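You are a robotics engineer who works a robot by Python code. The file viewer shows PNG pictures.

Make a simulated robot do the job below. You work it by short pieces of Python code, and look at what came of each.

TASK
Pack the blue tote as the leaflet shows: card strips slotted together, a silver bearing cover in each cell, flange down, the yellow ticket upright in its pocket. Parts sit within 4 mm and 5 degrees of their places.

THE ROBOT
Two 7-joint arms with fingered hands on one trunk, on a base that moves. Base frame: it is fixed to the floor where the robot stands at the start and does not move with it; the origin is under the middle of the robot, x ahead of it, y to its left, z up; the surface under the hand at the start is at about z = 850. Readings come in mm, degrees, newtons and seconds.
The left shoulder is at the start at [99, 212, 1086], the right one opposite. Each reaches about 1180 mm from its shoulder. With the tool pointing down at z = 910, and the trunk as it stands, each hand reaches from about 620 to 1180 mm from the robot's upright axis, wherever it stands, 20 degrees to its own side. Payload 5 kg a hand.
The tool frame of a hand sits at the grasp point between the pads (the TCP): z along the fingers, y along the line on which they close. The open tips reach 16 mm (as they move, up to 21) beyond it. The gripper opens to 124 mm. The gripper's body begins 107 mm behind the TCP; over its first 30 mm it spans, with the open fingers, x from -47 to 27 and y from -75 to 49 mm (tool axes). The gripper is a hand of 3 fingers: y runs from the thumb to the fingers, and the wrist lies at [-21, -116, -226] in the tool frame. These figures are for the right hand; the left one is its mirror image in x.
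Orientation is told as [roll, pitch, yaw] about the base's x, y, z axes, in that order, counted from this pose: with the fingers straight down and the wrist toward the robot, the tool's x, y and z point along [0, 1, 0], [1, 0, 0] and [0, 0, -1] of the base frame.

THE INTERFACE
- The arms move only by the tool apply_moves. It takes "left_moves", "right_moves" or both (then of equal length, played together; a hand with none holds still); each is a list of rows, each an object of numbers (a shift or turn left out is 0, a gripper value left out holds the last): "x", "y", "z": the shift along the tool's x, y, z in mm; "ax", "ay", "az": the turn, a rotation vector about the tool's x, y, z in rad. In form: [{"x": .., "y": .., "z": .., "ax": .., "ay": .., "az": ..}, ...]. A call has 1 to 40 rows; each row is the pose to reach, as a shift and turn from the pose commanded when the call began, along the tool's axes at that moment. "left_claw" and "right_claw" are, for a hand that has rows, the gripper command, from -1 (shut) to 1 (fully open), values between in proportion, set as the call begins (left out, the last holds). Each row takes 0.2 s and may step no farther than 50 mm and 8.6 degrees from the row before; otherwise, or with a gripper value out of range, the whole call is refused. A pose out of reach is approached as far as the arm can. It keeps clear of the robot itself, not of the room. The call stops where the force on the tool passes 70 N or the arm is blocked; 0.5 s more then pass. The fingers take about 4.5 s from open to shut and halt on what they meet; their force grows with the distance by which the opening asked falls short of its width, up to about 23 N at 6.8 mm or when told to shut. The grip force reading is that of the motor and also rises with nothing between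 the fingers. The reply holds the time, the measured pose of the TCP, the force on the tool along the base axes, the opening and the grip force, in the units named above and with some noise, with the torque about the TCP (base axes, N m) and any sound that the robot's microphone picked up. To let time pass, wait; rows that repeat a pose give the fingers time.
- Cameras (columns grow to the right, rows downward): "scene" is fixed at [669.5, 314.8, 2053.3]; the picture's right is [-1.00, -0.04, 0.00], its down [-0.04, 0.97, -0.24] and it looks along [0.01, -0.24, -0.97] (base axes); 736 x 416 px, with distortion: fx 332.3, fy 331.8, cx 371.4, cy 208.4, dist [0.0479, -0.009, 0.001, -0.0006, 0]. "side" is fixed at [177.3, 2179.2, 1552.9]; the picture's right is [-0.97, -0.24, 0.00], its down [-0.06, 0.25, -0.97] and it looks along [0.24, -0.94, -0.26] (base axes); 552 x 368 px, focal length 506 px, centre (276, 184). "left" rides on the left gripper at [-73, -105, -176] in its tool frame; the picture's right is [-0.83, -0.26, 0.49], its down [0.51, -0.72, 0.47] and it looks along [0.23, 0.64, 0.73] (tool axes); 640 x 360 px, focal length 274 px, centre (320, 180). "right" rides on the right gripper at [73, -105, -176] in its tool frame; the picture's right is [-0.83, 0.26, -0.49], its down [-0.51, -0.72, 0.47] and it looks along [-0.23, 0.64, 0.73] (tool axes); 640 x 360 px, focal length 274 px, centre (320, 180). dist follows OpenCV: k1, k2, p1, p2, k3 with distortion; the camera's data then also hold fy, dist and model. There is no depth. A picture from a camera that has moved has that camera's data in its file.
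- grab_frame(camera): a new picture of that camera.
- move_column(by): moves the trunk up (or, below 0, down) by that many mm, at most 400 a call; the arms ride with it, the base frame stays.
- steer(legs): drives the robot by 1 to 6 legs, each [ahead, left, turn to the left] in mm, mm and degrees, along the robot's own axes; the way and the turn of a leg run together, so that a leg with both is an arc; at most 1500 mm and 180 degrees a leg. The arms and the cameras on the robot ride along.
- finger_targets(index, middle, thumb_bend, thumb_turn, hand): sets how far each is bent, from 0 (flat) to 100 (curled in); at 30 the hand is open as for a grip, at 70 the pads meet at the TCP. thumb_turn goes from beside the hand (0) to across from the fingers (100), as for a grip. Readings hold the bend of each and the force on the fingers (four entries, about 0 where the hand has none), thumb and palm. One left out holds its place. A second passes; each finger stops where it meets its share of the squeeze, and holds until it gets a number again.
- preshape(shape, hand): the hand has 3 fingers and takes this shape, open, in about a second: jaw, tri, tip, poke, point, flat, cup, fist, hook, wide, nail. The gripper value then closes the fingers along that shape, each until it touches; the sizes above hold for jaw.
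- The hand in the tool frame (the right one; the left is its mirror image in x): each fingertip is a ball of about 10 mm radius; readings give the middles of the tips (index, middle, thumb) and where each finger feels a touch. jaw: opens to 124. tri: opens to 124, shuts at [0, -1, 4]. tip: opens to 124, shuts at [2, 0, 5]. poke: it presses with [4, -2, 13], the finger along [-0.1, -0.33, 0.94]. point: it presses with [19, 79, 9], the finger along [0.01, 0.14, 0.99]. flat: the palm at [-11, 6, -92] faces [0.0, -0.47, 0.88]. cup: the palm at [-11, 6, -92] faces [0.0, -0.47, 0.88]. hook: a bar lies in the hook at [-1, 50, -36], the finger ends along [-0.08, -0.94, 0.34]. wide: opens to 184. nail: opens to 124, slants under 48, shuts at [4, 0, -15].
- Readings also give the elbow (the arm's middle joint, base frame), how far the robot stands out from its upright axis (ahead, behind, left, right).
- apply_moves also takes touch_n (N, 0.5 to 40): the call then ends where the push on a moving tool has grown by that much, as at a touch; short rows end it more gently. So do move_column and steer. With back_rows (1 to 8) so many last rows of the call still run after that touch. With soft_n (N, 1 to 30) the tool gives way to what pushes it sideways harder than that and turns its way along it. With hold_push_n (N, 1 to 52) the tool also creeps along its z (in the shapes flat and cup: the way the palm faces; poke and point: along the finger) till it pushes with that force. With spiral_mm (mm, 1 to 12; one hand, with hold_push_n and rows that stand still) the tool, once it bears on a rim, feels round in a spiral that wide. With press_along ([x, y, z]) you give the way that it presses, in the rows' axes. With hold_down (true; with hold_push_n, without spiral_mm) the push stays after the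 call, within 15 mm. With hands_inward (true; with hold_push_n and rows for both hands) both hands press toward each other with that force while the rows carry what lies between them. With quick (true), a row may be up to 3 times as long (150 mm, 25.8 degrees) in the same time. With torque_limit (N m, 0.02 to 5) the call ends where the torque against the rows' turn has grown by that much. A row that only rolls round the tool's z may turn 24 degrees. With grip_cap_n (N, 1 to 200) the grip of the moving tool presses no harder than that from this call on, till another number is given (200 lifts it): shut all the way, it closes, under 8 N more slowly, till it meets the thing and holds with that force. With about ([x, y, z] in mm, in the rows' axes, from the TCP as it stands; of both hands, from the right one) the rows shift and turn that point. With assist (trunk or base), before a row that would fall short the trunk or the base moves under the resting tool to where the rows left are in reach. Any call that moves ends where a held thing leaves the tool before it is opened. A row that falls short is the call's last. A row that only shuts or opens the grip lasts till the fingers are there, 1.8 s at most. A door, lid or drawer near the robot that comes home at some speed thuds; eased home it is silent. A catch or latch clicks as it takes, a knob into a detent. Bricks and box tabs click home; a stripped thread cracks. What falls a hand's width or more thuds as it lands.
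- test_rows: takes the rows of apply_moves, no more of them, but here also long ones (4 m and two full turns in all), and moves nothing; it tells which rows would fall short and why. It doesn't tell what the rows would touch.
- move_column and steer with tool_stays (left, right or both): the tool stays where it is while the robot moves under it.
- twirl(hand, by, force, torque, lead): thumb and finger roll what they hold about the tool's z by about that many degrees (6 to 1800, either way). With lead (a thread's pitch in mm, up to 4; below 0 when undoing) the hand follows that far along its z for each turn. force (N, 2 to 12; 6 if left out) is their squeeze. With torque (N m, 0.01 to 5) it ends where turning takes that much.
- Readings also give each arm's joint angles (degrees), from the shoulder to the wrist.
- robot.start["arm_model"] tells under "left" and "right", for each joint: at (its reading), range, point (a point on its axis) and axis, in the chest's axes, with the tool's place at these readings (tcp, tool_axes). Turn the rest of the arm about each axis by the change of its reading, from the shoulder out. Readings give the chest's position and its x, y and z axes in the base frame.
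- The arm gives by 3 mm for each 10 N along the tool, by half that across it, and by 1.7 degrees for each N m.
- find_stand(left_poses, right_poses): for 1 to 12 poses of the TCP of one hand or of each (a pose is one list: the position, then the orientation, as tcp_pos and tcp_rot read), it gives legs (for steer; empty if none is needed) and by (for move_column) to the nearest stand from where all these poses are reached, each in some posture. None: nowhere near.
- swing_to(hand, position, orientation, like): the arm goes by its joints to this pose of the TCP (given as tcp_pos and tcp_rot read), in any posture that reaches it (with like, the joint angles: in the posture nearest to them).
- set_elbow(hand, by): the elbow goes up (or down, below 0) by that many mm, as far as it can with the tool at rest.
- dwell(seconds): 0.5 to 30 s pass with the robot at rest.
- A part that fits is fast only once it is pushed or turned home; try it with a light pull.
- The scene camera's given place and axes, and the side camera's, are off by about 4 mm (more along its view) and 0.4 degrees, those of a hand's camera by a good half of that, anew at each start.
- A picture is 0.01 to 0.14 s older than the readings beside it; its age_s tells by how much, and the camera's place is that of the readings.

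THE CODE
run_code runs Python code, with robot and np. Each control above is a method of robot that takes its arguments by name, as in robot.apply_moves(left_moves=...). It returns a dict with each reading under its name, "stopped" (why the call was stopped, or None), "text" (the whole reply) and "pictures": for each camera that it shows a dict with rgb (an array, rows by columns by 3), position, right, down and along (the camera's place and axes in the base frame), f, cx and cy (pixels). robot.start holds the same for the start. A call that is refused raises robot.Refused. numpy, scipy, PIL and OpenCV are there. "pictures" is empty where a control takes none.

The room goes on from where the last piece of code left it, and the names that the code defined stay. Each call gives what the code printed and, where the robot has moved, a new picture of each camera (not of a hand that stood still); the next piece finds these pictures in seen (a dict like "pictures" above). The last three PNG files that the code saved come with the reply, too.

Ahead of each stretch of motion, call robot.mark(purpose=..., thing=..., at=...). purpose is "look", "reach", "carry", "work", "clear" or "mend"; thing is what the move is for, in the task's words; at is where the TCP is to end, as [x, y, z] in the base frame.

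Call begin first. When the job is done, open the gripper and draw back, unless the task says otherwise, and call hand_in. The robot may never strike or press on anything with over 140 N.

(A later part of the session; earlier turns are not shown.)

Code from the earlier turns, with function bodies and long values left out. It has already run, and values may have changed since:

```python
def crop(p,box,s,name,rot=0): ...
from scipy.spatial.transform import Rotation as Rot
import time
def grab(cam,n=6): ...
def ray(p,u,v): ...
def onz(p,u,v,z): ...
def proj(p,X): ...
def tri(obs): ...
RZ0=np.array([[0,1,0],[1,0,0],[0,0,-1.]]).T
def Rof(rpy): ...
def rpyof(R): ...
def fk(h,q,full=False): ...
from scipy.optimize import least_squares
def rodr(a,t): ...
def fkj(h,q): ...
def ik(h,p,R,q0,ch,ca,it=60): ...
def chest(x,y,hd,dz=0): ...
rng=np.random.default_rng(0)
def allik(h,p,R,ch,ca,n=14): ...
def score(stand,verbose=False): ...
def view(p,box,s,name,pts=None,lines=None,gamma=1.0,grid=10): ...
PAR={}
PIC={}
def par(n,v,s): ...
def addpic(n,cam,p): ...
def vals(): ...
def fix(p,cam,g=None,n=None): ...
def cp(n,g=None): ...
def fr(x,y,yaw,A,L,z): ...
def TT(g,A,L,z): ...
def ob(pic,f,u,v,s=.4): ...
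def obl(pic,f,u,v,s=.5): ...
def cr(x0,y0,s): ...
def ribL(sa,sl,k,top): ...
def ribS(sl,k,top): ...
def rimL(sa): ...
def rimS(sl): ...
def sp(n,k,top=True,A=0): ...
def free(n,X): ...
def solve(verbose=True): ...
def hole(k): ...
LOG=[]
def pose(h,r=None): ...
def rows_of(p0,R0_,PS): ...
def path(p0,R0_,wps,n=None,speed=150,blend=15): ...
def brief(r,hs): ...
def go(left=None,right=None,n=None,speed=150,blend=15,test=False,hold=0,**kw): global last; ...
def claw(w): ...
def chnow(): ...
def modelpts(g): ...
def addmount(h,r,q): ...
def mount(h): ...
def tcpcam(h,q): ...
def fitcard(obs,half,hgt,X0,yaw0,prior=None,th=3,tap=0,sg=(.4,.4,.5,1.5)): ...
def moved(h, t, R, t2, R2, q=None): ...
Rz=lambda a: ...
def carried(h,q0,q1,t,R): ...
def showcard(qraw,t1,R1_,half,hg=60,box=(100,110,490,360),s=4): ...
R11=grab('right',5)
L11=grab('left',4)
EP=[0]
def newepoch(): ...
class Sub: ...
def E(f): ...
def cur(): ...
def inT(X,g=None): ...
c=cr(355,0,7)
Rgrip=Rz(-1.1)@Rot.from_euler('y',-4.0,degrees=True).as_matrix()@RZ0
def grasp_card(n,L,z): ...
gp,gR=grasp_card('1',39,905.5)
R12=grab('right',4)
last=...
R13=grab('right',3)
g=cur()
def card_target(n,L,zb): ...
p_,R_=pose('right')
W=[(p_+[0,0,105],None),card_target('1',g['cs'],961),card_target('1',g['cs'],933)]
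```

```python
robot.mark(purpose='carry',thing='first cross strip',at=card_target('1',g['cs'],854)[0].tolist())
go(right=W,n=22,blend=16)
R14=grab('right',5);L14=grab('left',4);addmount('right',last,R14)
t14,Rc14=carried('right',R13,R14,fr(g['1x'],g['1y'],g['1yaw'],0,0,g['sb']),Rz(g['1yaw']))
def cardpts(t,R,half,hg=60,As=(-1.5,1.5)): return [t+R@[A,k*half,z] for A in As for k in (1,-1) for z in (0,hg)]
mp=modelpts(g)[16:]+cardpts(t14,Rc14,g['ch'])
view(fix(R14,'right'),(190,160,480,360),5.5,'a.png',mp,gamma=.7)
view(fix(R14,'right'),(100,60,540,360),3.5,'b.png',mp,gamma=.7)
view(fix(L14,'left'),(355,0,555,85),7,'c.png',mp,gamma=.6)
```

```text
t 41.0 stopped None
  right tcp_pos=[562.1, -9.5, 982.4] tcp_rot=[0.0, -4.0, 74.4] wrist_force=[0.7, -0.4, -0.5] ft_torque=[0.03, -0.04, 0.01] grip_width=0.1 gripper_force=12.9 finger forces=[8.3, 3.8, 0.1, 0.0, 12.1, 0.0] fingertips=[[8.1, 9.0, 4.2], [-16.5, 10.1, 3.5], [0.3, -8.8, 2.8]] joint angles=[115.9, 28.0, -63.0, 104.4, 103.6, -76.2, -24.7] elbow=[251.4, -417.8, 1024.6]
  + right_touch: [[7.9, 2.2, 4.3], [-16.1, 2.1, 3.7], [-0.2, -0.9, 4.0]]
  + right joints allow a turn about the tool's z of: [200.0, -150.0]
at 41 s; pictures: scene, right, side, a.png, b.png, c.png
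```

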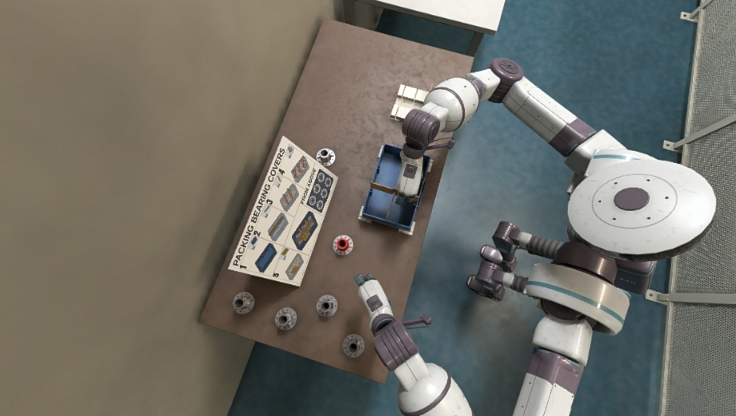

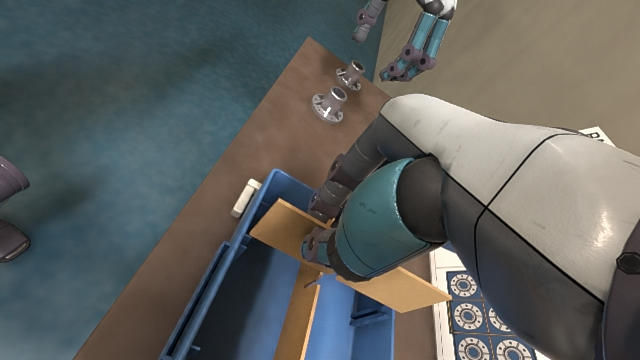

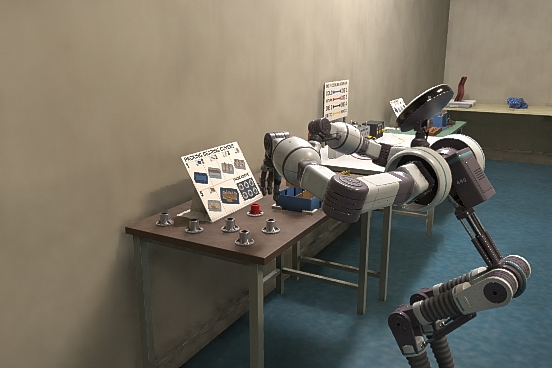

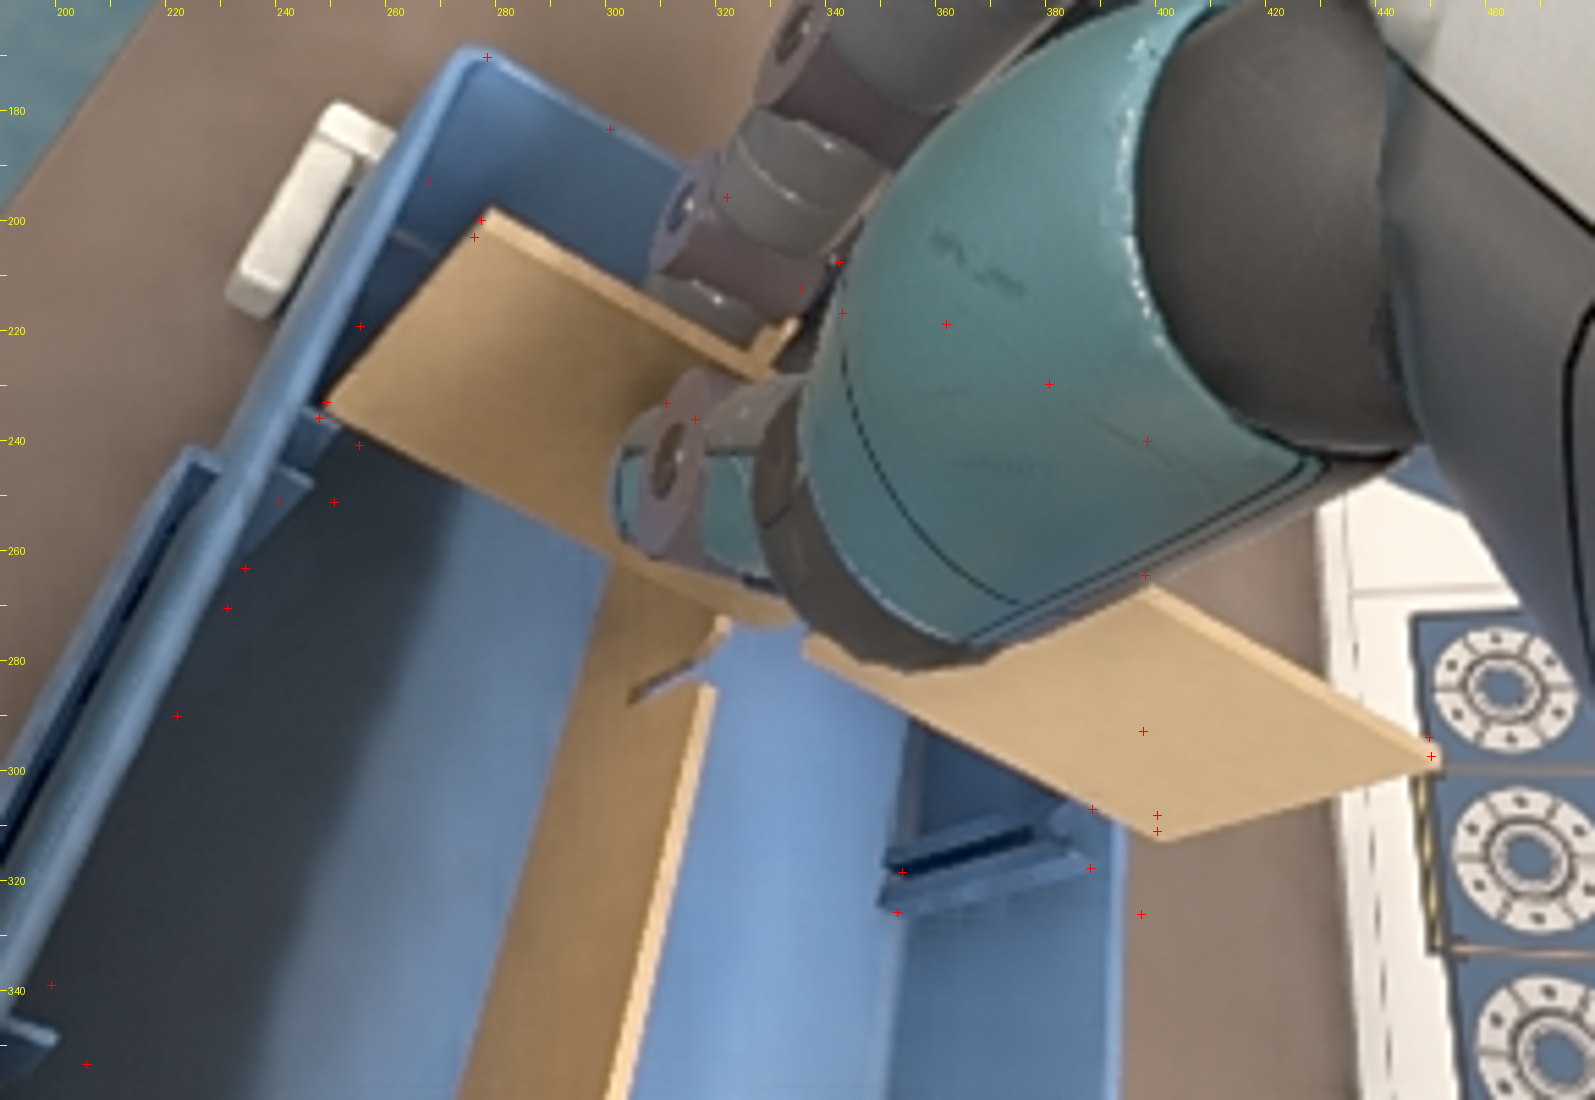

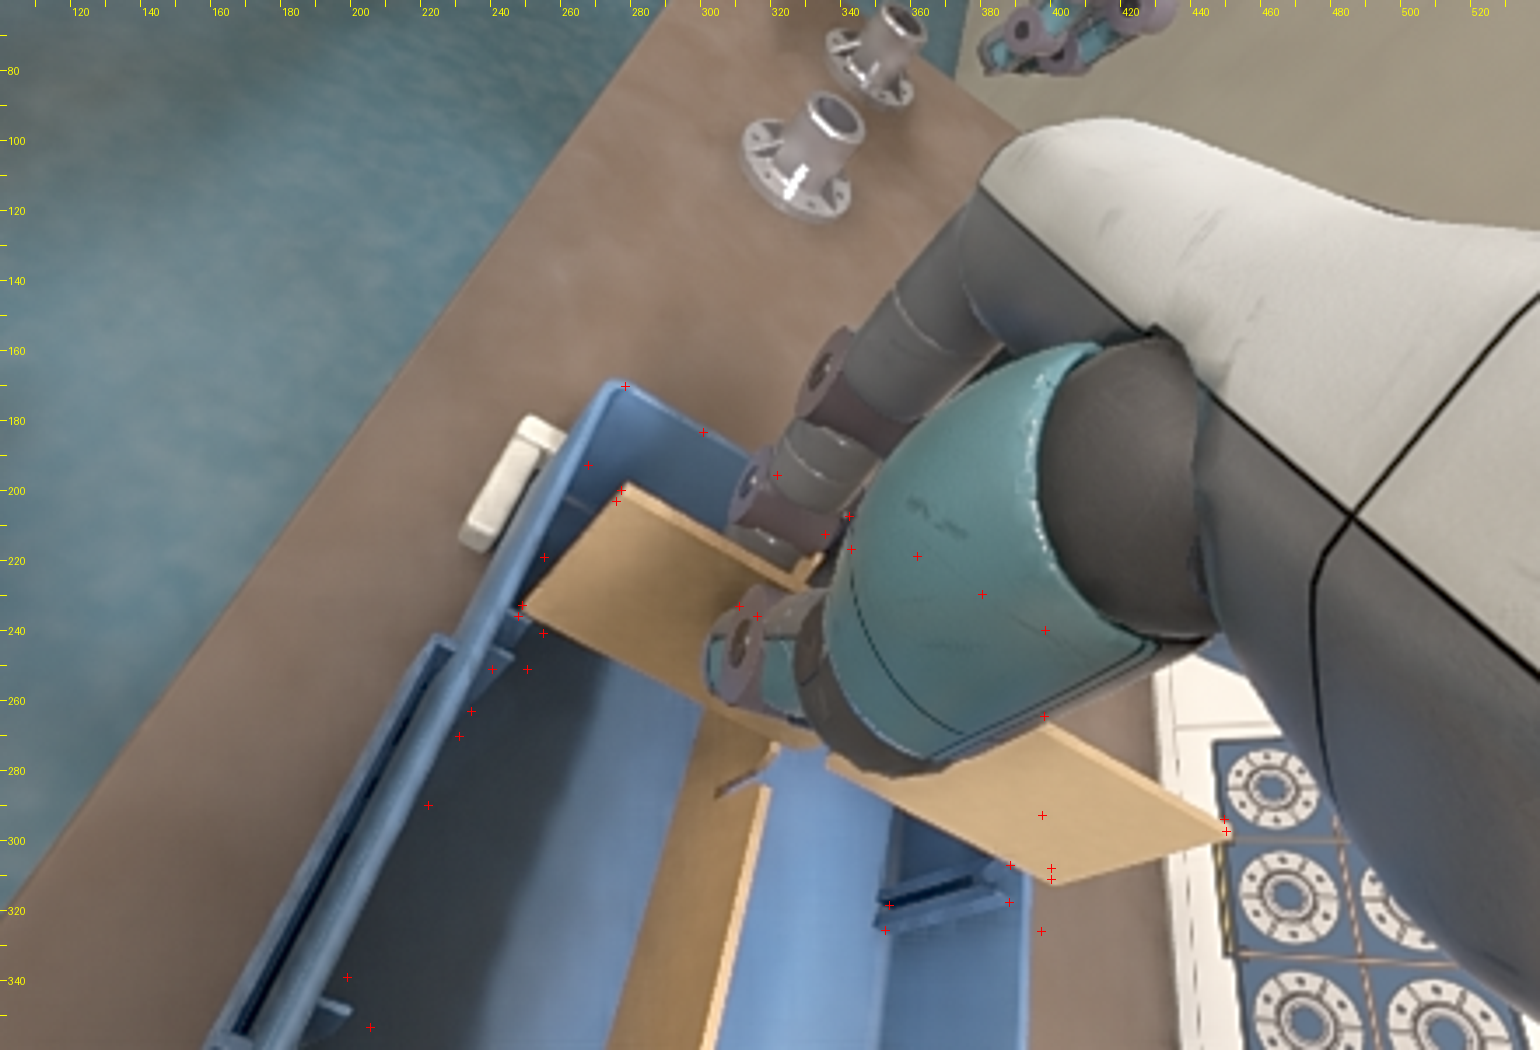

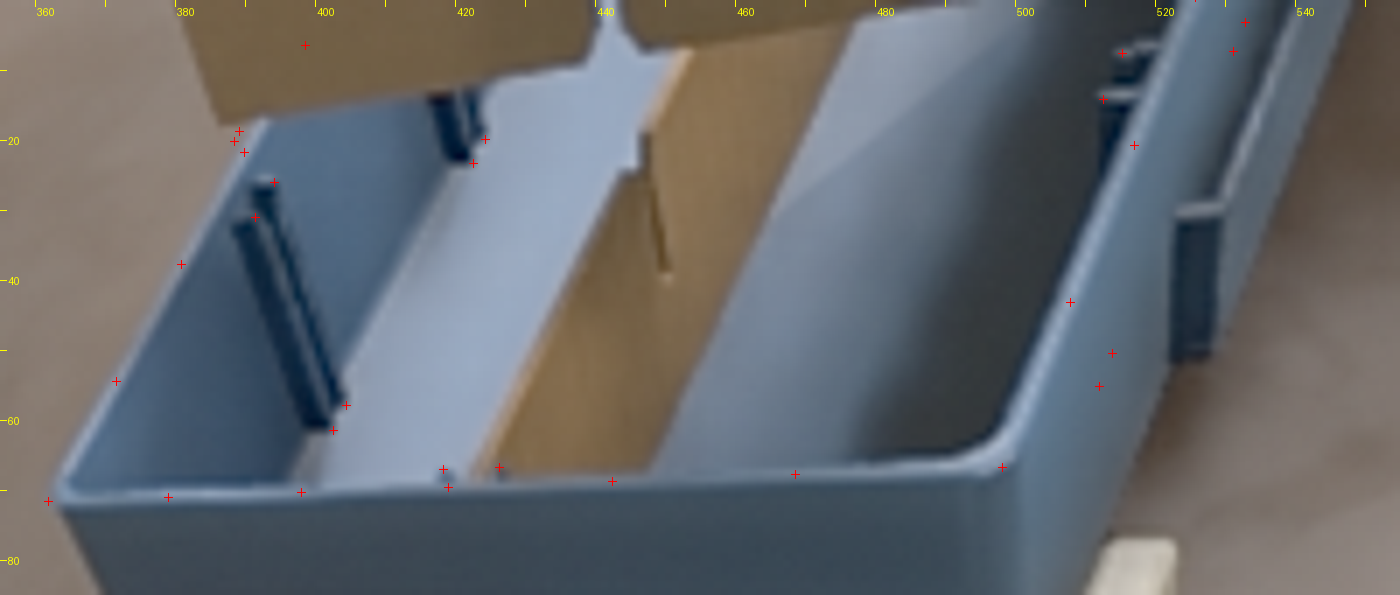

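```python
addpic('R14','right',R14);addpic('R12','right',R12)
c=cr(190,160,5.5)
for f,uv in [(ribL(-1,1,1,1),(337,425)),(ribL(-1,1,-1,1),(311,482)),(ribL(-1,-1,1,1),(57,1040)),(ribL(1,1,-1,1),(1068,852)),(ribL(1,1,1,0),(884,860)),(ribL(1,1,-1,0),(879,901)),(lambda g:TT(g,-g['pA'],g['pL'],g['pz']),(191,452))]: ob('R14',E(f),*c(*uv))
for f,uv in [(rimL(-1),(410,150)),(rimL(-1),(160,688)),(rimL(-1),(40,930)),(rimS(1),(560,94)),(rimS(1),(660,154)),(rimL(1),(1118,850)),(rimL(1),(1113,1080))]: obl('R14',E(f),*c(*uv),s=.5)
c5=cr(130,150,4)
for f,uv in [(sp('1',1),(532,290)),(sp('1',1,0,-1.5),(435,408)),(sp('1',-1),(1177,623)),(sp('2',1),(424,536)),(sp('2',1,0,-1.5),(332,625))]: ob('R12',f,*c5(*uv))
for k in PAR:
    if '_' in k: PAR[k][2]=.3 if int(k[-1])<3 else .05
solve();g=cur()
print({n:np.round([PAR[f'{n}_{i}'][0] for i in range(6)],2).tolist() for n in PIC if n+'_0' in PAR})
q=cp('R14');ql=fix(L14,'left',None,'L11');c4=cr(355,0,7)
pt,Rt=tcpcam('right',R14)
o=[(q,(-1,1,1),c(481,223)),(q,(1,1,1),c(490,207)),(q,(-1,1,0),c(320,412)),(q,(-1,-1,1),c(1442,768)),(q,(1,-1,1),c(1440,750)),(q,(-1,-1,0),c(1162,843)),(ql,(1,-1,0),c4(221,126))]
t,R=fitcard(o,g['ch'],60,t14,75,None,sg=(.3,.3,.2,.2))
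print(inT(t),'in tool',Rt.T@(t-pt),Rt.T@(t+R@[0,39,45]-pt))
for k in (1,-1): print(k,inT(t+R@[0,k*g['ch'],0]),inT(t+R@[0,k*g['ch'],60]))
mp=modelpts(g)[16:]+cardpts(t,R,g['ch'])
view(q,(225,185,345,295),10,'a.png',mp,gamma=.7)
view(q,(340,270,470,335),10,'b.png',mp,gamma=.7)
```

```text
left0 0.87±0.83; left1 -0.48±0.85; left2 -1.16±0.95; left3 0.06±0.08; left4 0.13±0.08; left5 0.12±0.08; right0 -0.67±0.71; right1 1.15±0.71; right2 1.56±0.84; right3 0.00±0.07; right4 0.23±0.06; right5 0.04±0.06; scene0 0.21±4.42; scene1 -1.18±4.47; scene2 1.53±4.89; scene3 -0.05±0.19; scene4 -0.04±0.22; scene5 -0.01±0.34; side0 -0.00±5.00; side1 -0.00±5.00; side2 -0.00±5.00; side3 -0.00±0.40; side4 -0.00±0.40; side5 0.00±0.40; tx 589.23±0.41; ty -62.67±0.39; tyaw -14.84±0.07; hw 88.18±0.13; hl 137.98±0.18; zr 919.50±1.13; zf 853.89±1.16; zt 915.44±1.13; rd 8.67±0.10; rt 5.44±0.06; rb 4.22±0.11; cs 45.72±0.10; pA 96.56±0.21; pL 48.48±0.22; pz 888.98±1.19; lx 581.30±0.53; ly -422.85±0.51; lyaw -14.84±0.11; lh 135.37±0.26; sz 916.42±1.16; sb 856.27±1.20; 1x 533.04±0.49; 1y -409.72±0.48; 1yaw -14.86±0.11; 2x 484.77±0.51; 2y -396.83±0.48; 2yaw -14.77±0.18; ch 85.16±0.17; kx 440.78±1.40; ky -385.11±0.57; kyaw -14.53±0.44; kh 44.67±0.67; kz 934.92±4.98; ft#0 863.61±0.68; ft#1 -180.76±0.55; ft#2 897.55±1.24; fang 40.77±0.35; hr 28.91±0.14; hz 857.08±1.23; tx.1 590.66±0.40; ty.1 -61.97±0.41; tyaw.1 -14.89±0.09
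rms 0.6794862073277996 [(119, 'R6', array([-3.5, -1. ])), (152, 'R11', array([-2.3])), (182, 'R14', array([-2.2]))]
{'L0': [-0.29, 0.27, 0.05, -0.01, -0.02, 0.05], 'L1': [0.39, -0.07, -0.12, 0.0, 0.04, -0.05], 'R0': [-0.27, -0.31, -0.07, 0.06, -0.08, 0.04], 'R1': [0.01, -0.07, 0.06, -0.01, 0.04, 0.03], 'R2': [0.24, 0.12, 0.24, -0.05, 0.06, -0.02], 'R3': [0.11, 0.56, -0.2, -0.05, -0.01, -0.01], 'L3': [-0.24, -0.22, -0.02, 0.02, -0.05, -0.03], 'R6': [0.2, -0.52, -0.15, 0.07, 0.01, 0.0], 'R11': [-0.71, 0.39, 0.32, -0.04, -0.06, -0.01], 'L11': [0.18, 0.02, 0.07, -0.01, 0.03, 0.03], 'R14': [0.28, 0.08, -0.11, -0.01, 0.06, -0.03], 'R12': [-0.09, -0.18, -0.02, 0.03, -0.01, 0.0]}
card [601.62 -20.2  933.3    0.18   0.49  74.39   0.44   0.27  -0.02   0.06] 
 ± [0.29 0.24 0.45 0.22 0.27 0.17 0.19 0.26 0.16 0.16] 
 res [ 0.55  0.92 -0.33  0.23  0.2  -1.05 -0.15 -0.17 -0.34 -0.75 -0.7   0.71
 -0.86 -1.33  1.47  0.88 -0.08  0.32]
[ -0.14  43.18 933.3 ] in tool [-40.91  -3.4   48.31] [-2.11  0.12  3.27]
1 [-85.3   44.25 933.57] [-85.1   44.76 993.57]
-1 [ 85.02  42.11 933.03] [ 85.21  42.62 993.02]
at 41 s; pictures: a.png, b.png
```

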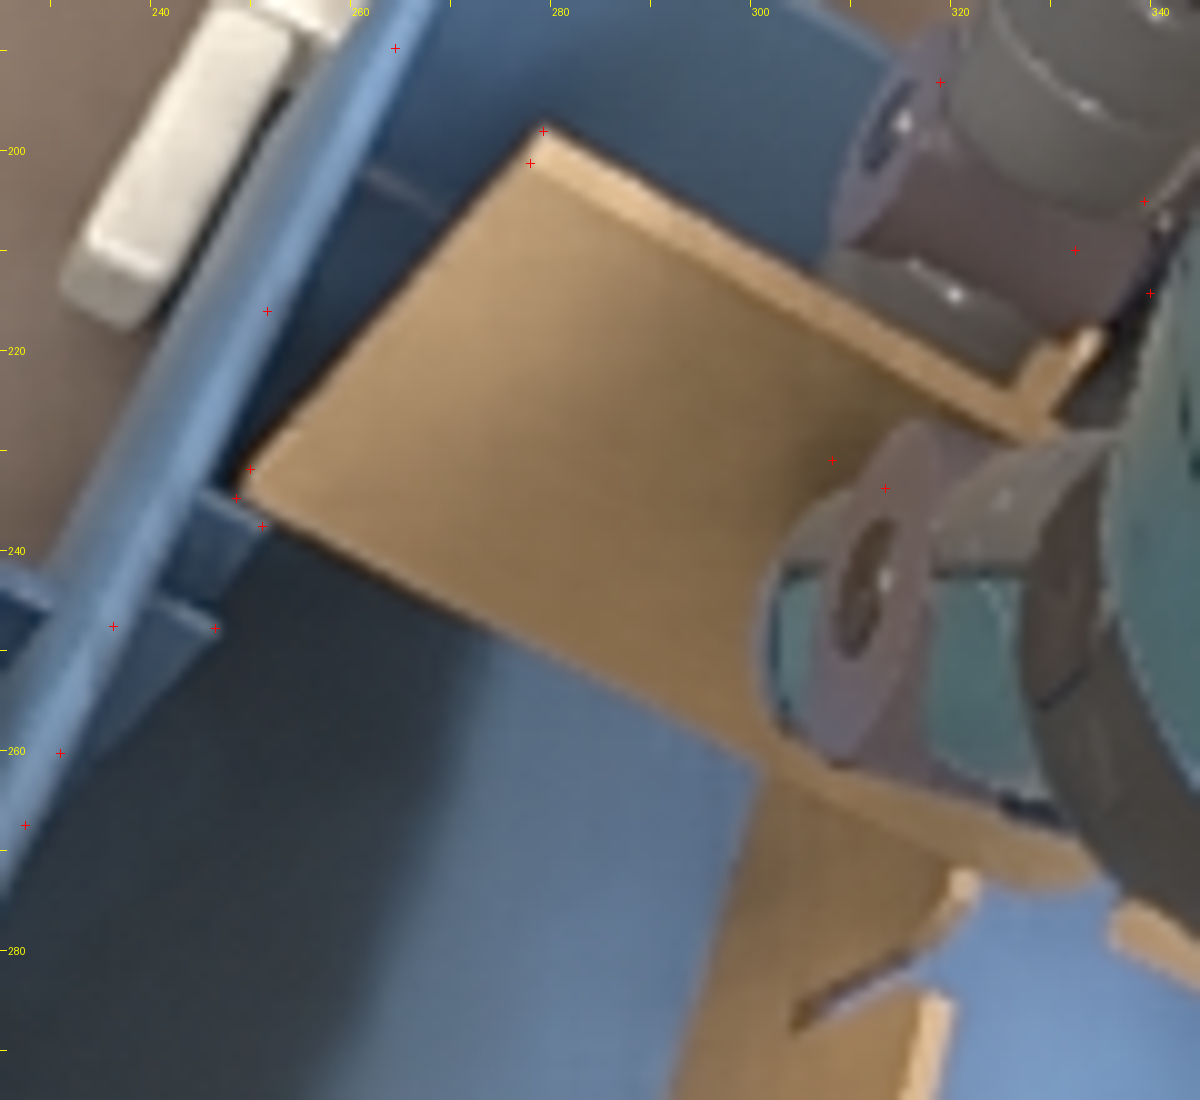

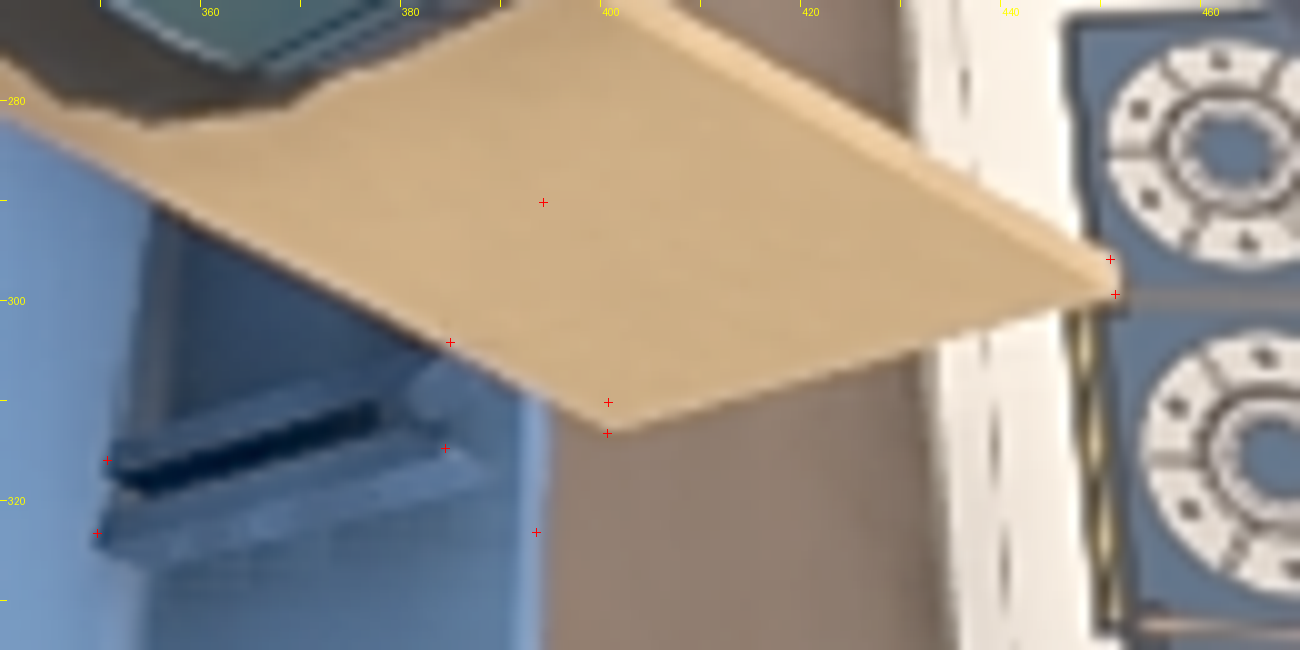

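```python
Rx90=Rz(g['tyaw']+90)
go(right=[moved('right',t,R,TT(g,0,45.4,925),Rx90),moved('right',t,R,TT(g,0,45.4,903),Rx90)],n=9,blend=3,touch_n=2.5)
R15=grab('right',3);addmount('right',last,R15)
t15,Rc15=carried('right',R14,R15,t,R)
showcard(R15,t15,Rc15,g['ch'],box=(190,160,480,360),s=5)
```

```text
t 43.0 stopped None
  right tcp_pos=[563.1, -10.7, 952.0] tcp_rot=[-0.7, -4.6, 75.1] wrist_force=[-0.2, 1.0, 1.5] ft_torque=[-0.05, -0.11, 0.01] grip_width=0.1 gripper_force=13.4 finger forces=[7.9, 4.6, 0.0, 0.1, 12.5, 0.0] fingertips=[[8.1, 9.0, 4.2], [-16.5, 10.1, 3.5], [0.3, -8.8, 2.8]] joint angles=[113.7, 28.8, -64.3, 105.2, 102.3, -74.0, -26.8] elbow=[243.1, -425.2, 1010.8]
  + right_touch: [[8.3, 2.1, 4.5], [-15.9, 2.0, 4.1], [-0.4, -1.2, 3.7]]
  + right joints allow a turn about the tool's z of: [210.0, -150.0]
1 [-84.19  42.31 903.76] [-84.45  42.27 963.76]
-1 [ 86.14  42.1  904.51] [ 85.88  42.07 964.51]
at 43 s; pictures: scene, right, side, a.png
```

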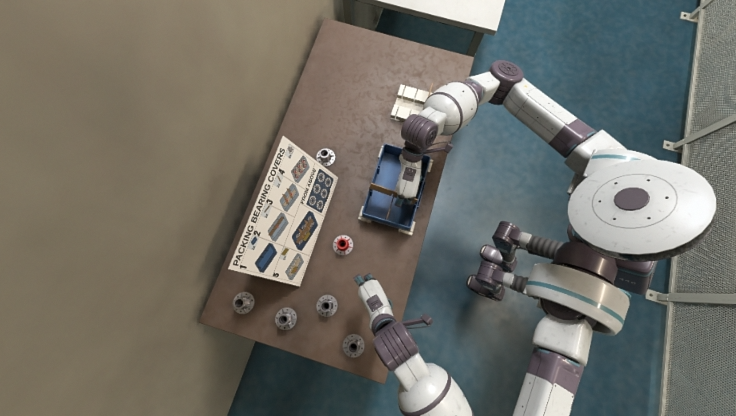

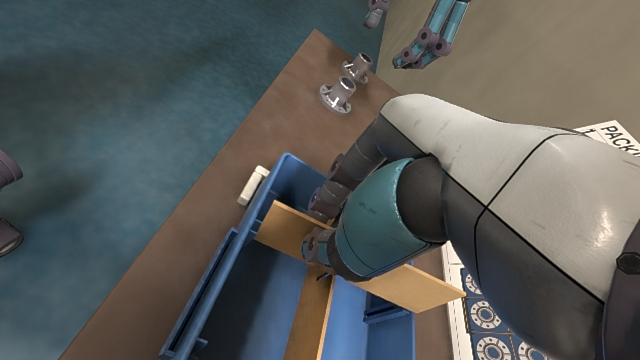

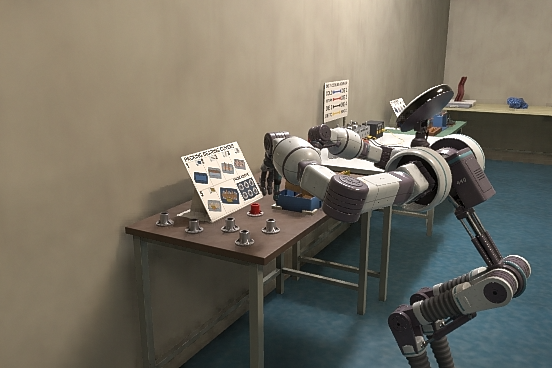

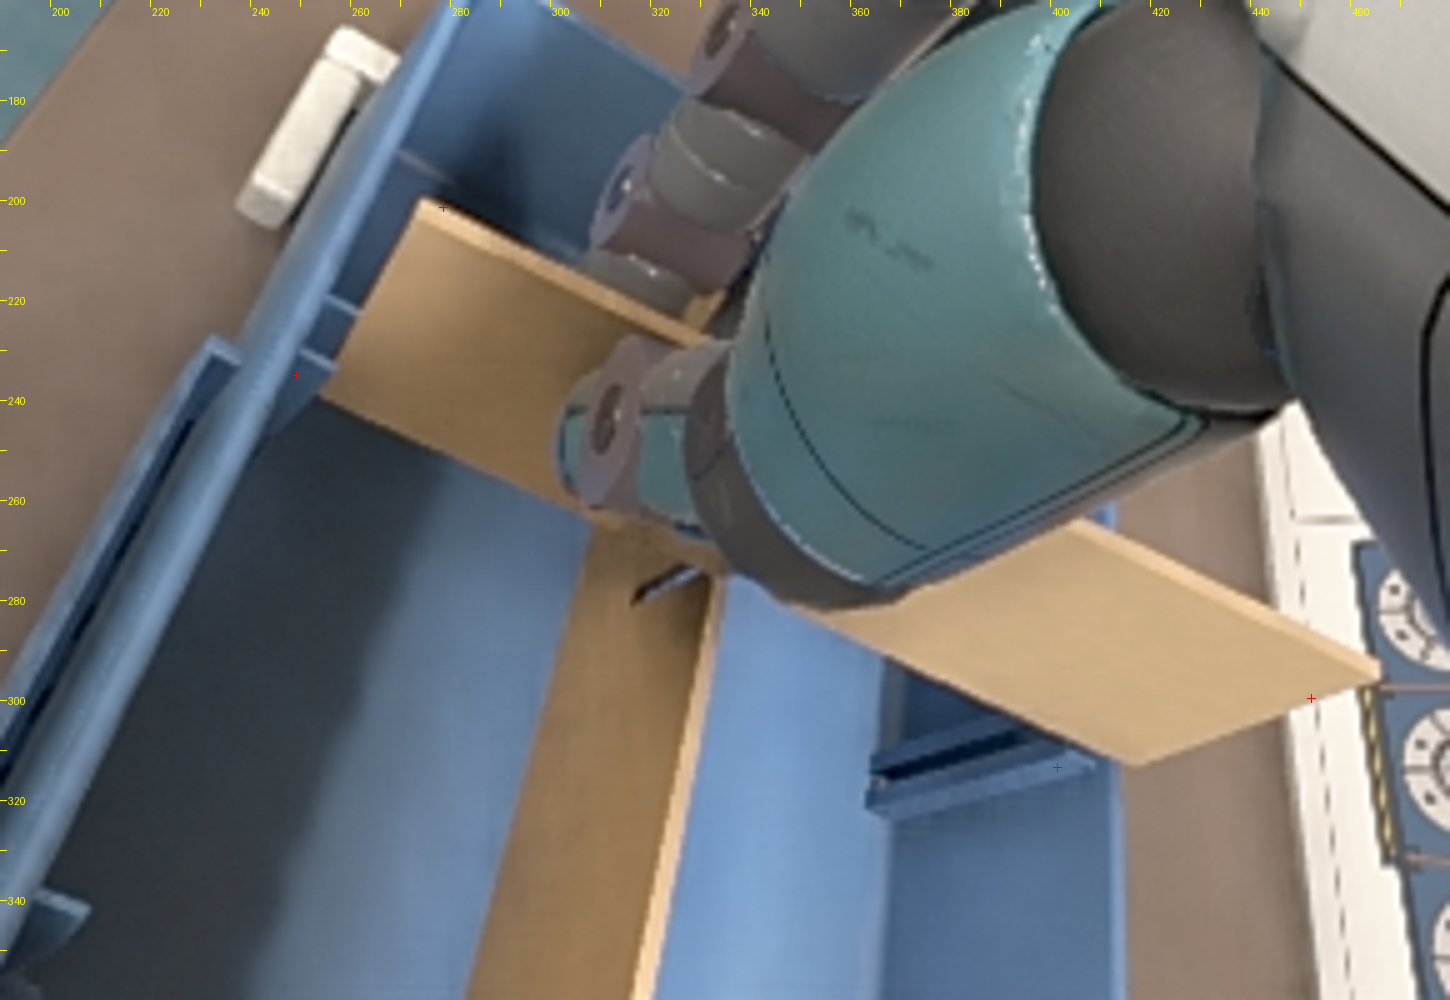

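```python
R15=grab('right',5);L15=grab('left',4)
c=cr(190,160,5);q=fix(R15,'right',None,'R14');ql=fix(L15,'left',None,'L11')
pt,Rt=tcpcam('right',R15)
# the near bottom corner is hidden: intersect its two edges
def isect(a,b,c_,d):
    a,b,c_,d=map(np.array,(a,b,c_,d));s=np.linalg.solve(np.c_[b-a,c_-d],c_-a);return a+s[0]*(b-a)
bl=isect((415,217),(337,363),(322,396),(560,502));print(bl)
o=[(q,(-1,1,1),c(415,215)),(q,(1,1,1),c(423,198)),(q,(-1,1,0),c(*bl)),(q,(-1,-1,1),c(1381,680)),(q,(1,-1,1),c(1379,663)),(q,(-1,-1,0),c(1137,767))]
t,R=fitcard(o,85.3,60,t15,75,pt+Rt@[0,0,4],sg=(.2,.2,.2,.1))
print(inT(t),'in tool',Rt.T@(t-pt),Rt.T@(t+R@[0,39,45]-pt))
for k in (1,-1): print(k,inT(t+R@[0,k*g['ch'],0]),inT(t+R@[0,k*g['ch'],60]))
mp=modelpts(g)[16:]+cardpts(t,R,g['ch'])
view(q,(225,185,345,295),10,'a.png',mp,gamma=.7)
view(q,(340,270,470,335),10,'b.png',mp,gamma=.7)
view(ql,(355,0,555,85),7,'c.png',mp,gamma=.6)
print(robot.test_rows(right_moves=[{}]))
p_,R_=pose('right');print([p_+R_@np.array(x) for x in last['right_fingertips']])
```

```text
[319.88 395.05]
card [608.08 -22.58 909.64  -7.88  -0.86  73.91  -0.04  -0.     0.02   0.02] 
 ± [0.4  0.29 0.5  0.21 0.25 0.16 0.19 0.19 0.16 0.09] 
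 res [ 0.21 -0.15 -0.14  0.94 -0.32 -0.79  0.35  0.12  0.06 -0.67 -0.28  0.6
 -0.19 -0.02  0.08  0.24 -0.73]
[  6.71  42.54 909.64] in tool [-46.65  -2.65  42.9 ] [-2.2   0.73  3.42]
1 [-77.63  44.49 897.96] [-85.87  43.77 957.39]
-1 [ 91.05  40.59 921.31] [ 82.81  39.87 980.73]
{'stopped': None, 'text': 'every row is in reach\nright fingertips at the last pose, as now bent (base frame): [[558.0, 1.0, 947.0], [582.0, -4.0, 948.0], [561.0, -18.0, 948.0]]', 'every row is in reach': '', 'right fingertips at the last pose, as now bent (base frame)': [[558.0, 1.0, 947.0], [582.0, -4.0, 948.0], [561.0, -18.0, 948.0]], 'pictures': {}}
[array([557.72,   0.37, 948.44]), array([581.74,  -4.97, 949.52]), array([560.65, -18.89, 948.5 ])]
at 43 s; pictures: scene, side, a.png, b.png, c.png
```

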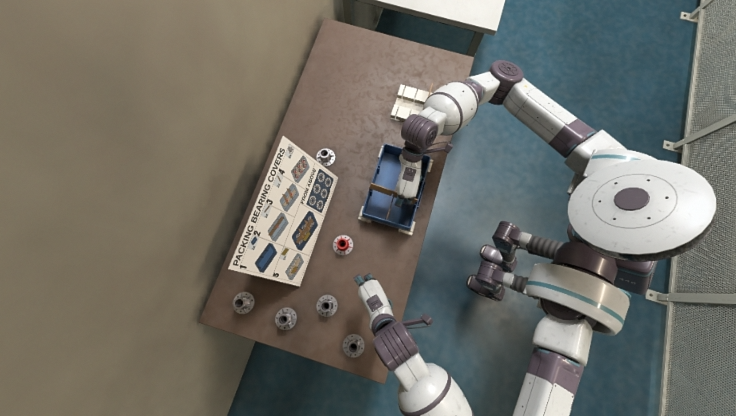

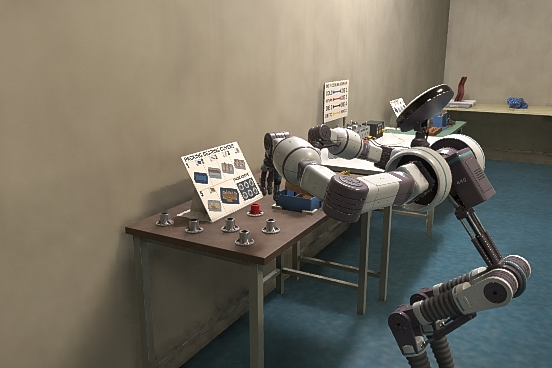

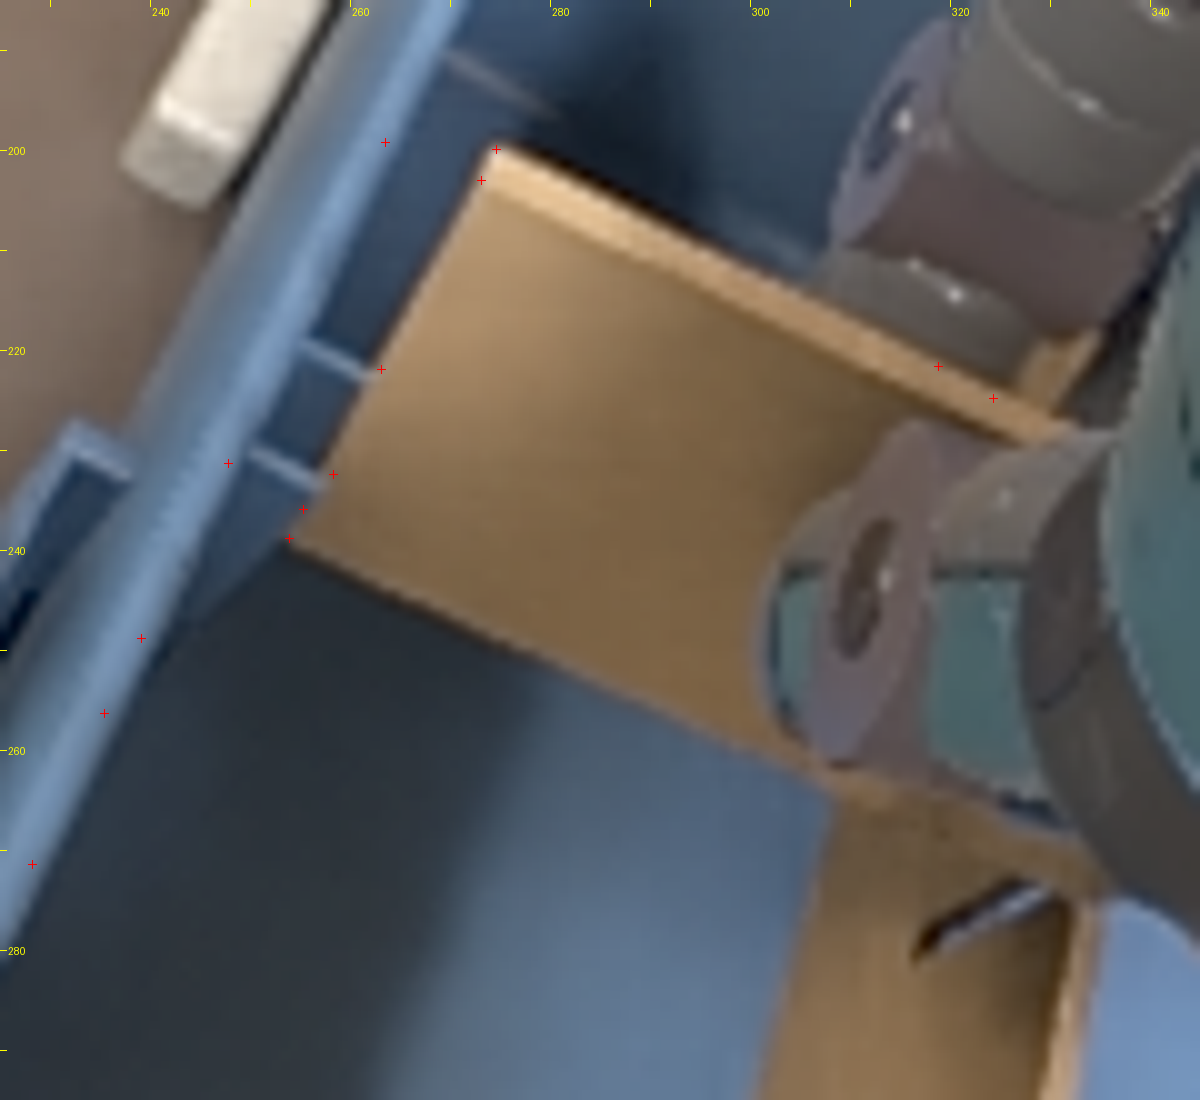

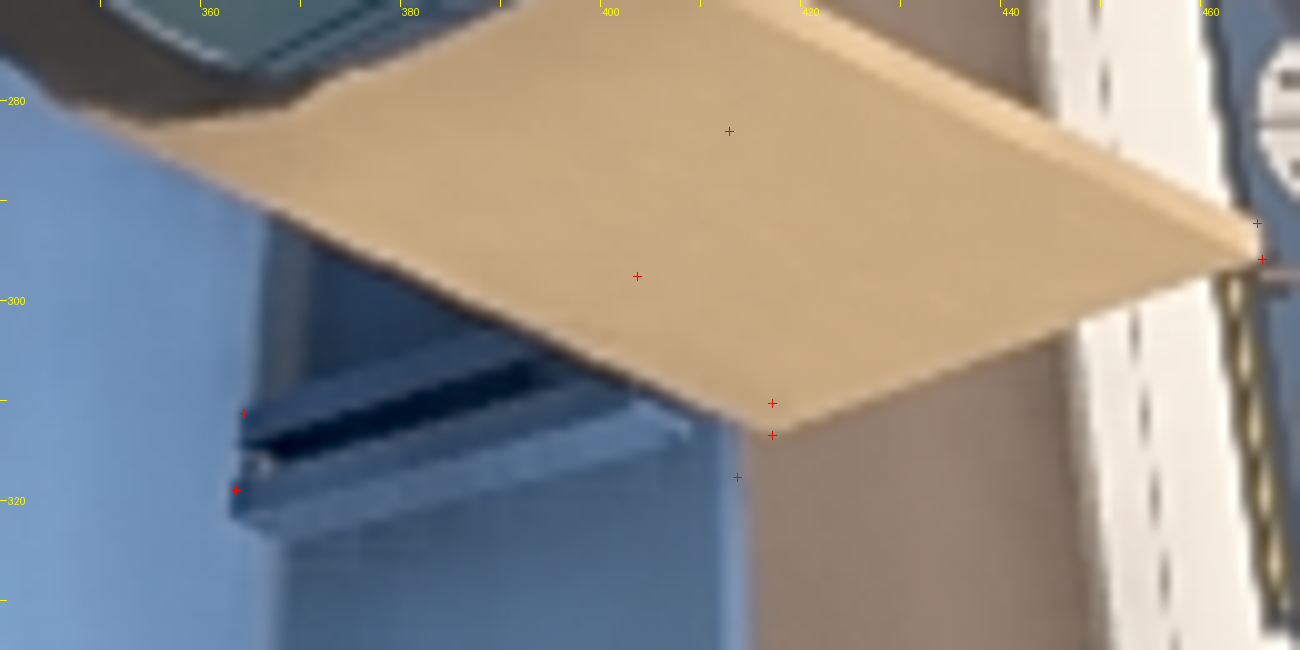

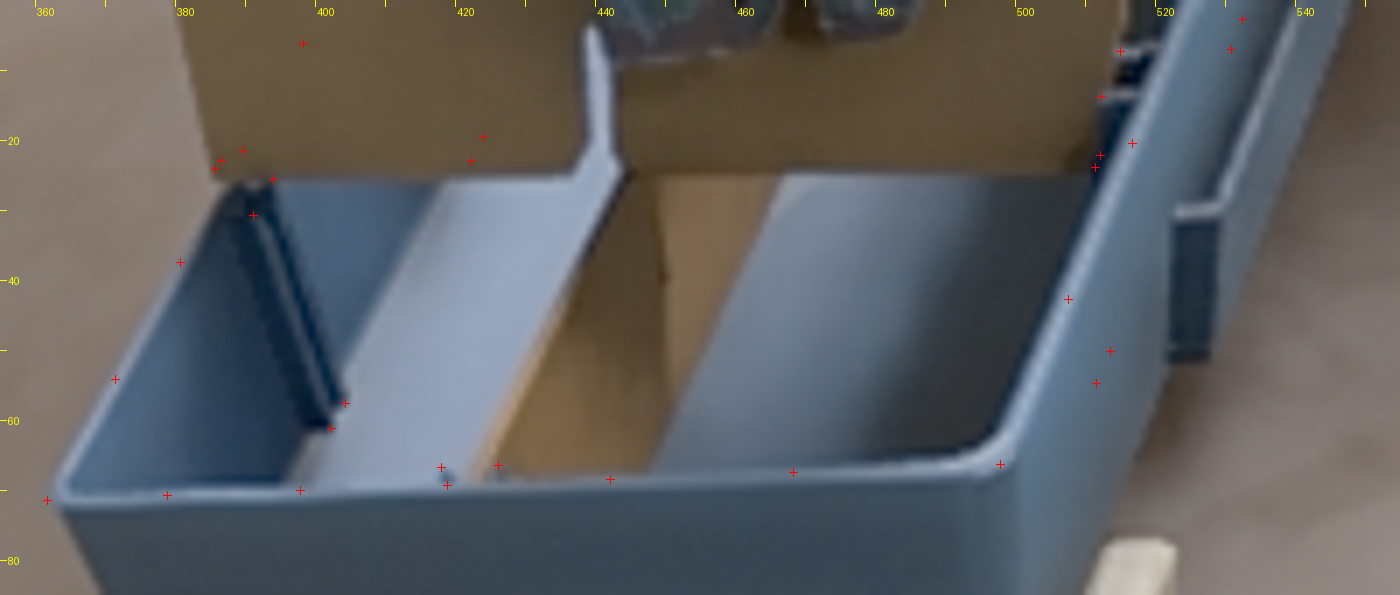

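```python
o2=o+[(ql,(1,-1,0),c4(214,183)),(ql,(1,1,0),c4(1094,176))]
t,R=fitcard(o2,85.5,60,t15,75,pt+Rt@[0,0,4],sg=(.3,.3,.2,.1))
for k in (1,-1): print(k,inT(t+R@[0,k*85.6,0]),inT(t+R@[0,k*85.6,60]))
CMD={}
def sync(h,n=9):
    p0,Ra=pose(h);tips=np.array(last[h+'_fingertips']);D=[];Y=[]
    for i in range(n):
        d=rng.normal(size=3);d*=150/np.linalg.norm(d)
        if i%2: d=-D[-1]+rng.uniform(-1,1,3)
        rr=robot.test_rows(**{h+'_moves':[dict(x=float(d[0]),y=float(d[1]),z=float(d[2]))]})
        D.append(d);Y.append(np.array([v for k,v in rr.items() if 'fingertips at' in k][0]))
    f=lambda x:np.concatenate([(p0+x[:3]+(tips+d)@(Rot.from_rotvec(x[3:]).as_matrix()@Ra).T-y).ravel() for d,y in zip(D,Y)])
    s=least_squares(f,np.zeros(6));CMD[h]=(p0+s.x[:3],Rot.from_rotvec(s.x[3:]).as_matrix()@Ra)
    print(h,'cmd-meas',s.x[:3],np.degrees(s.x[3:]),'rms',s.fun.std())
tt=time.time();sync('right',10);sync('left',10);print(time.time()-tt)
print(CMD['right'][0],rpyof(CMD['right'][1]),'cam',pt,rpyof(Rt))
print(CMD['left'][0],rpyof(CMD['left'][1]),'cam',tcpcam('left',L15)[0],rpyof(tcpcam('left',L15)[1]))
```

```text
card [608.91 -22.05 908.4   -7.72  -0.88  74.01   0.32   0.29   0.06   0.04] 
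 ± [0.17 0.18 0.23 0.11 0.26 0.1  0.16 0.23 0.16 0.09] 
 res [ 0.5   0.11  0.17  1.09 -0.58 -0.9  -0.12  0.23 -0.42 -0.65 -0.88  0.21
 -1.56 -1.96  0.   -0.05  1.06  0.98  0.3   0.42 -1.37]
1 [-77.42  45.09 896.91] [-85.49  44.33 956.36]
-1 [ 92.19  41.47 919.9 ] [ 84.12  40.71 979.35]
right cmd-meas [ 0.24  0.84 -1.13] [0.02 0.45 0.  ] rms 0.33892267120764996
left cmd-meas [ 1.28 -0.81  0.61] [-0.01  0.05 -0.13] rms 0.477802398974952
2.9221367835998535
[563.34  -9.86 950.87] [-0.26 -4.5  75.07] cam [562.45 -11.12 952.19] [-0.52 -4.61 74.96]
[656.78 323.49 998.91] [  0.25   0.02 -54.93] cam [657.83 324.31 997.8 ] [  0.26  -0.02 -54.89]
at 43 s; pictures: scene, side
```

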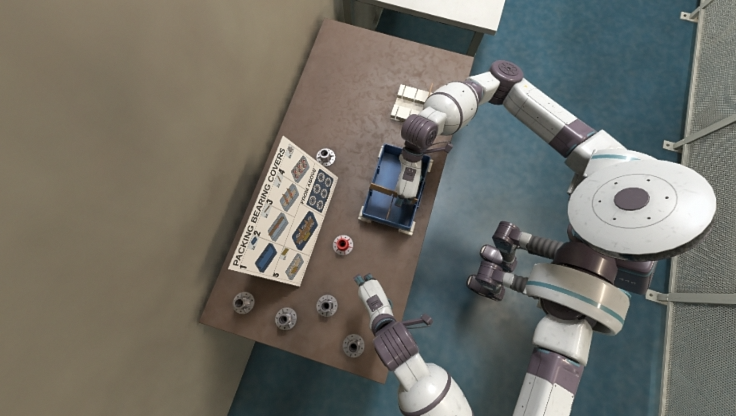

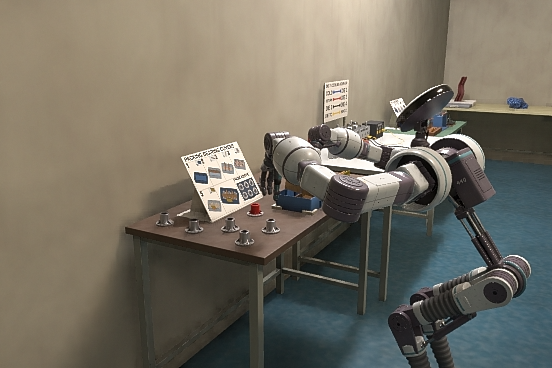

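```python
def go(left=None,right=None,n=None,speed=150,blend=15,test=False,hold=0,**kw):
    global last
    W={h:w for h,w in(('left',left),('right',right)) if w is not None}
    if n is None: n=max(len(path(*CMD[h],w,None,speed,blend)) for h,w in W.items())
    a={};end={}
    for h,w in W.items():
        ps=path(*CMD[h],w,n,speed,blend);rw=rows_of(*CMD[h],ps);a[h+'_moves']=rw+[rw[-1]]*hold;end[h]=ps[-1]
    if test: print(robot.test_rows(**a)['text']);return
    last=robot.apply_moves(**a,**kw);LOG.append(last);brief(last,W)
    for h in W:
        if last['stopped'] is None and not {'hold_push_n','soft_n'}&set(kw):
            CMD[h]=end[h];print('  err',pose(h)[0]-end[h][0],np.degrees(Rot.from_matrix(pose(h)[1]@end[h][1].T).as_rotvec()))
        else: sync(h,10)
    return last
def grip(h,v,**kw):
    global last
    last=robot.apply_moves(**{h+'_moves':[{}],h+'_claw':v},**kw);LOG.append(last);brief(last,[h])
HELD={}
def hold_as(h,qraw,t,R):
    p,Rr=tcpcam(h,qraw);HELD[h]=(Rr.T@(t-p),Rr.T@R)
def put(h,t2,R2):
    tl,Rl=HELD[h];Rr=R2@Rl.T;return t2-Rr@tl,Rr
def held(h,qraw):
    p,Rr=tcpcam(h,qraw);return p+Rr@HELD[h][0],Rr@HELD[h][1]
Rx=lambda a:Rot.from_euler('x',a,degrees=True).as_matrix()
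hold_as('right',R15,t,R)
w=put('right',TT(g,-0.4,45.6,917.5),Rx90@Rx(-3.5));print(w[0],rpyof(w[1]))
robot.mark(purpose='mend',thing='first cross strip',at=w[0].tolist())
go(right=[w],n=6,touch_n=4)
R16=grab('right',5);L16=grab('left',4);addmount('right',last,R16)
def lookcross(Rq,Lq):
    t,R=held('right',Rq);g=cur()
    for k in (1,-1): print(k,inT(t+R@[0,k*85.6,0]),inT(t+R@[0,k*85.6,60]))
    mp=modelpts(g)[16:]+cardpts(t,R,85.6);q=fix(Rq,'right',None,'R14')
    view(q,(225,185,345,295),10,'a.png',mp,gamma=.7)
    view(q,(350,270,480,335),10,'b.png',mp,gamma=.7)
    view(fix(Lq,'left',None,'L11'),(355,0,555,85),7,'c.png',mp,gamma=.6)
lookcross(R16,L16)
```

```text
[558.73  -7.99 964.7 ] [ 3.72 -3.79 75.79]
t 44.5 stopped None
  right tcp_pos=[559.0, -8.8, 964.2] tcp_rot=[3.5, -3.7, 75.8] wrist_force=[1.3, -0.7, 0.0] ft_torque=[0.06, -0.04, -0.01] grip_width=0.1 gripper_force=12.5 finger forces=[8.0, 4.1, 0.1, 0.0, 12.2, 0.1] fingertips=[[8.1, 9.0, 4.2], [-16.5, 10.1, 3.5], [0.3, -8.8, 2.8]] joint angles=[114.9, 27.4, -63.9, 102.7, 105.9, -77.4, -26.2] elbow=[252.9, -418.0, 1016.2]
  + right_touch: [[7.6, 2.2, 3.3], [-14.8, 1.6, 3.8], [0.6, -1.4, 3.4]]
  + right joints allow a turn about the tool's z of: [210.0, -140.0]
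  err [ 0.27 -0.81 -0.5 ] [-0.14 -0.19 -0.  ]
1 [-84.72  46.23 911.47] [-88.58  46.28 971.35]
-1 [ 86.13  46.11 922.48] [ 82.27  46.15 982.36]
at 44 s; pictures: scene, right, side, a.png, b.png, c.png
```

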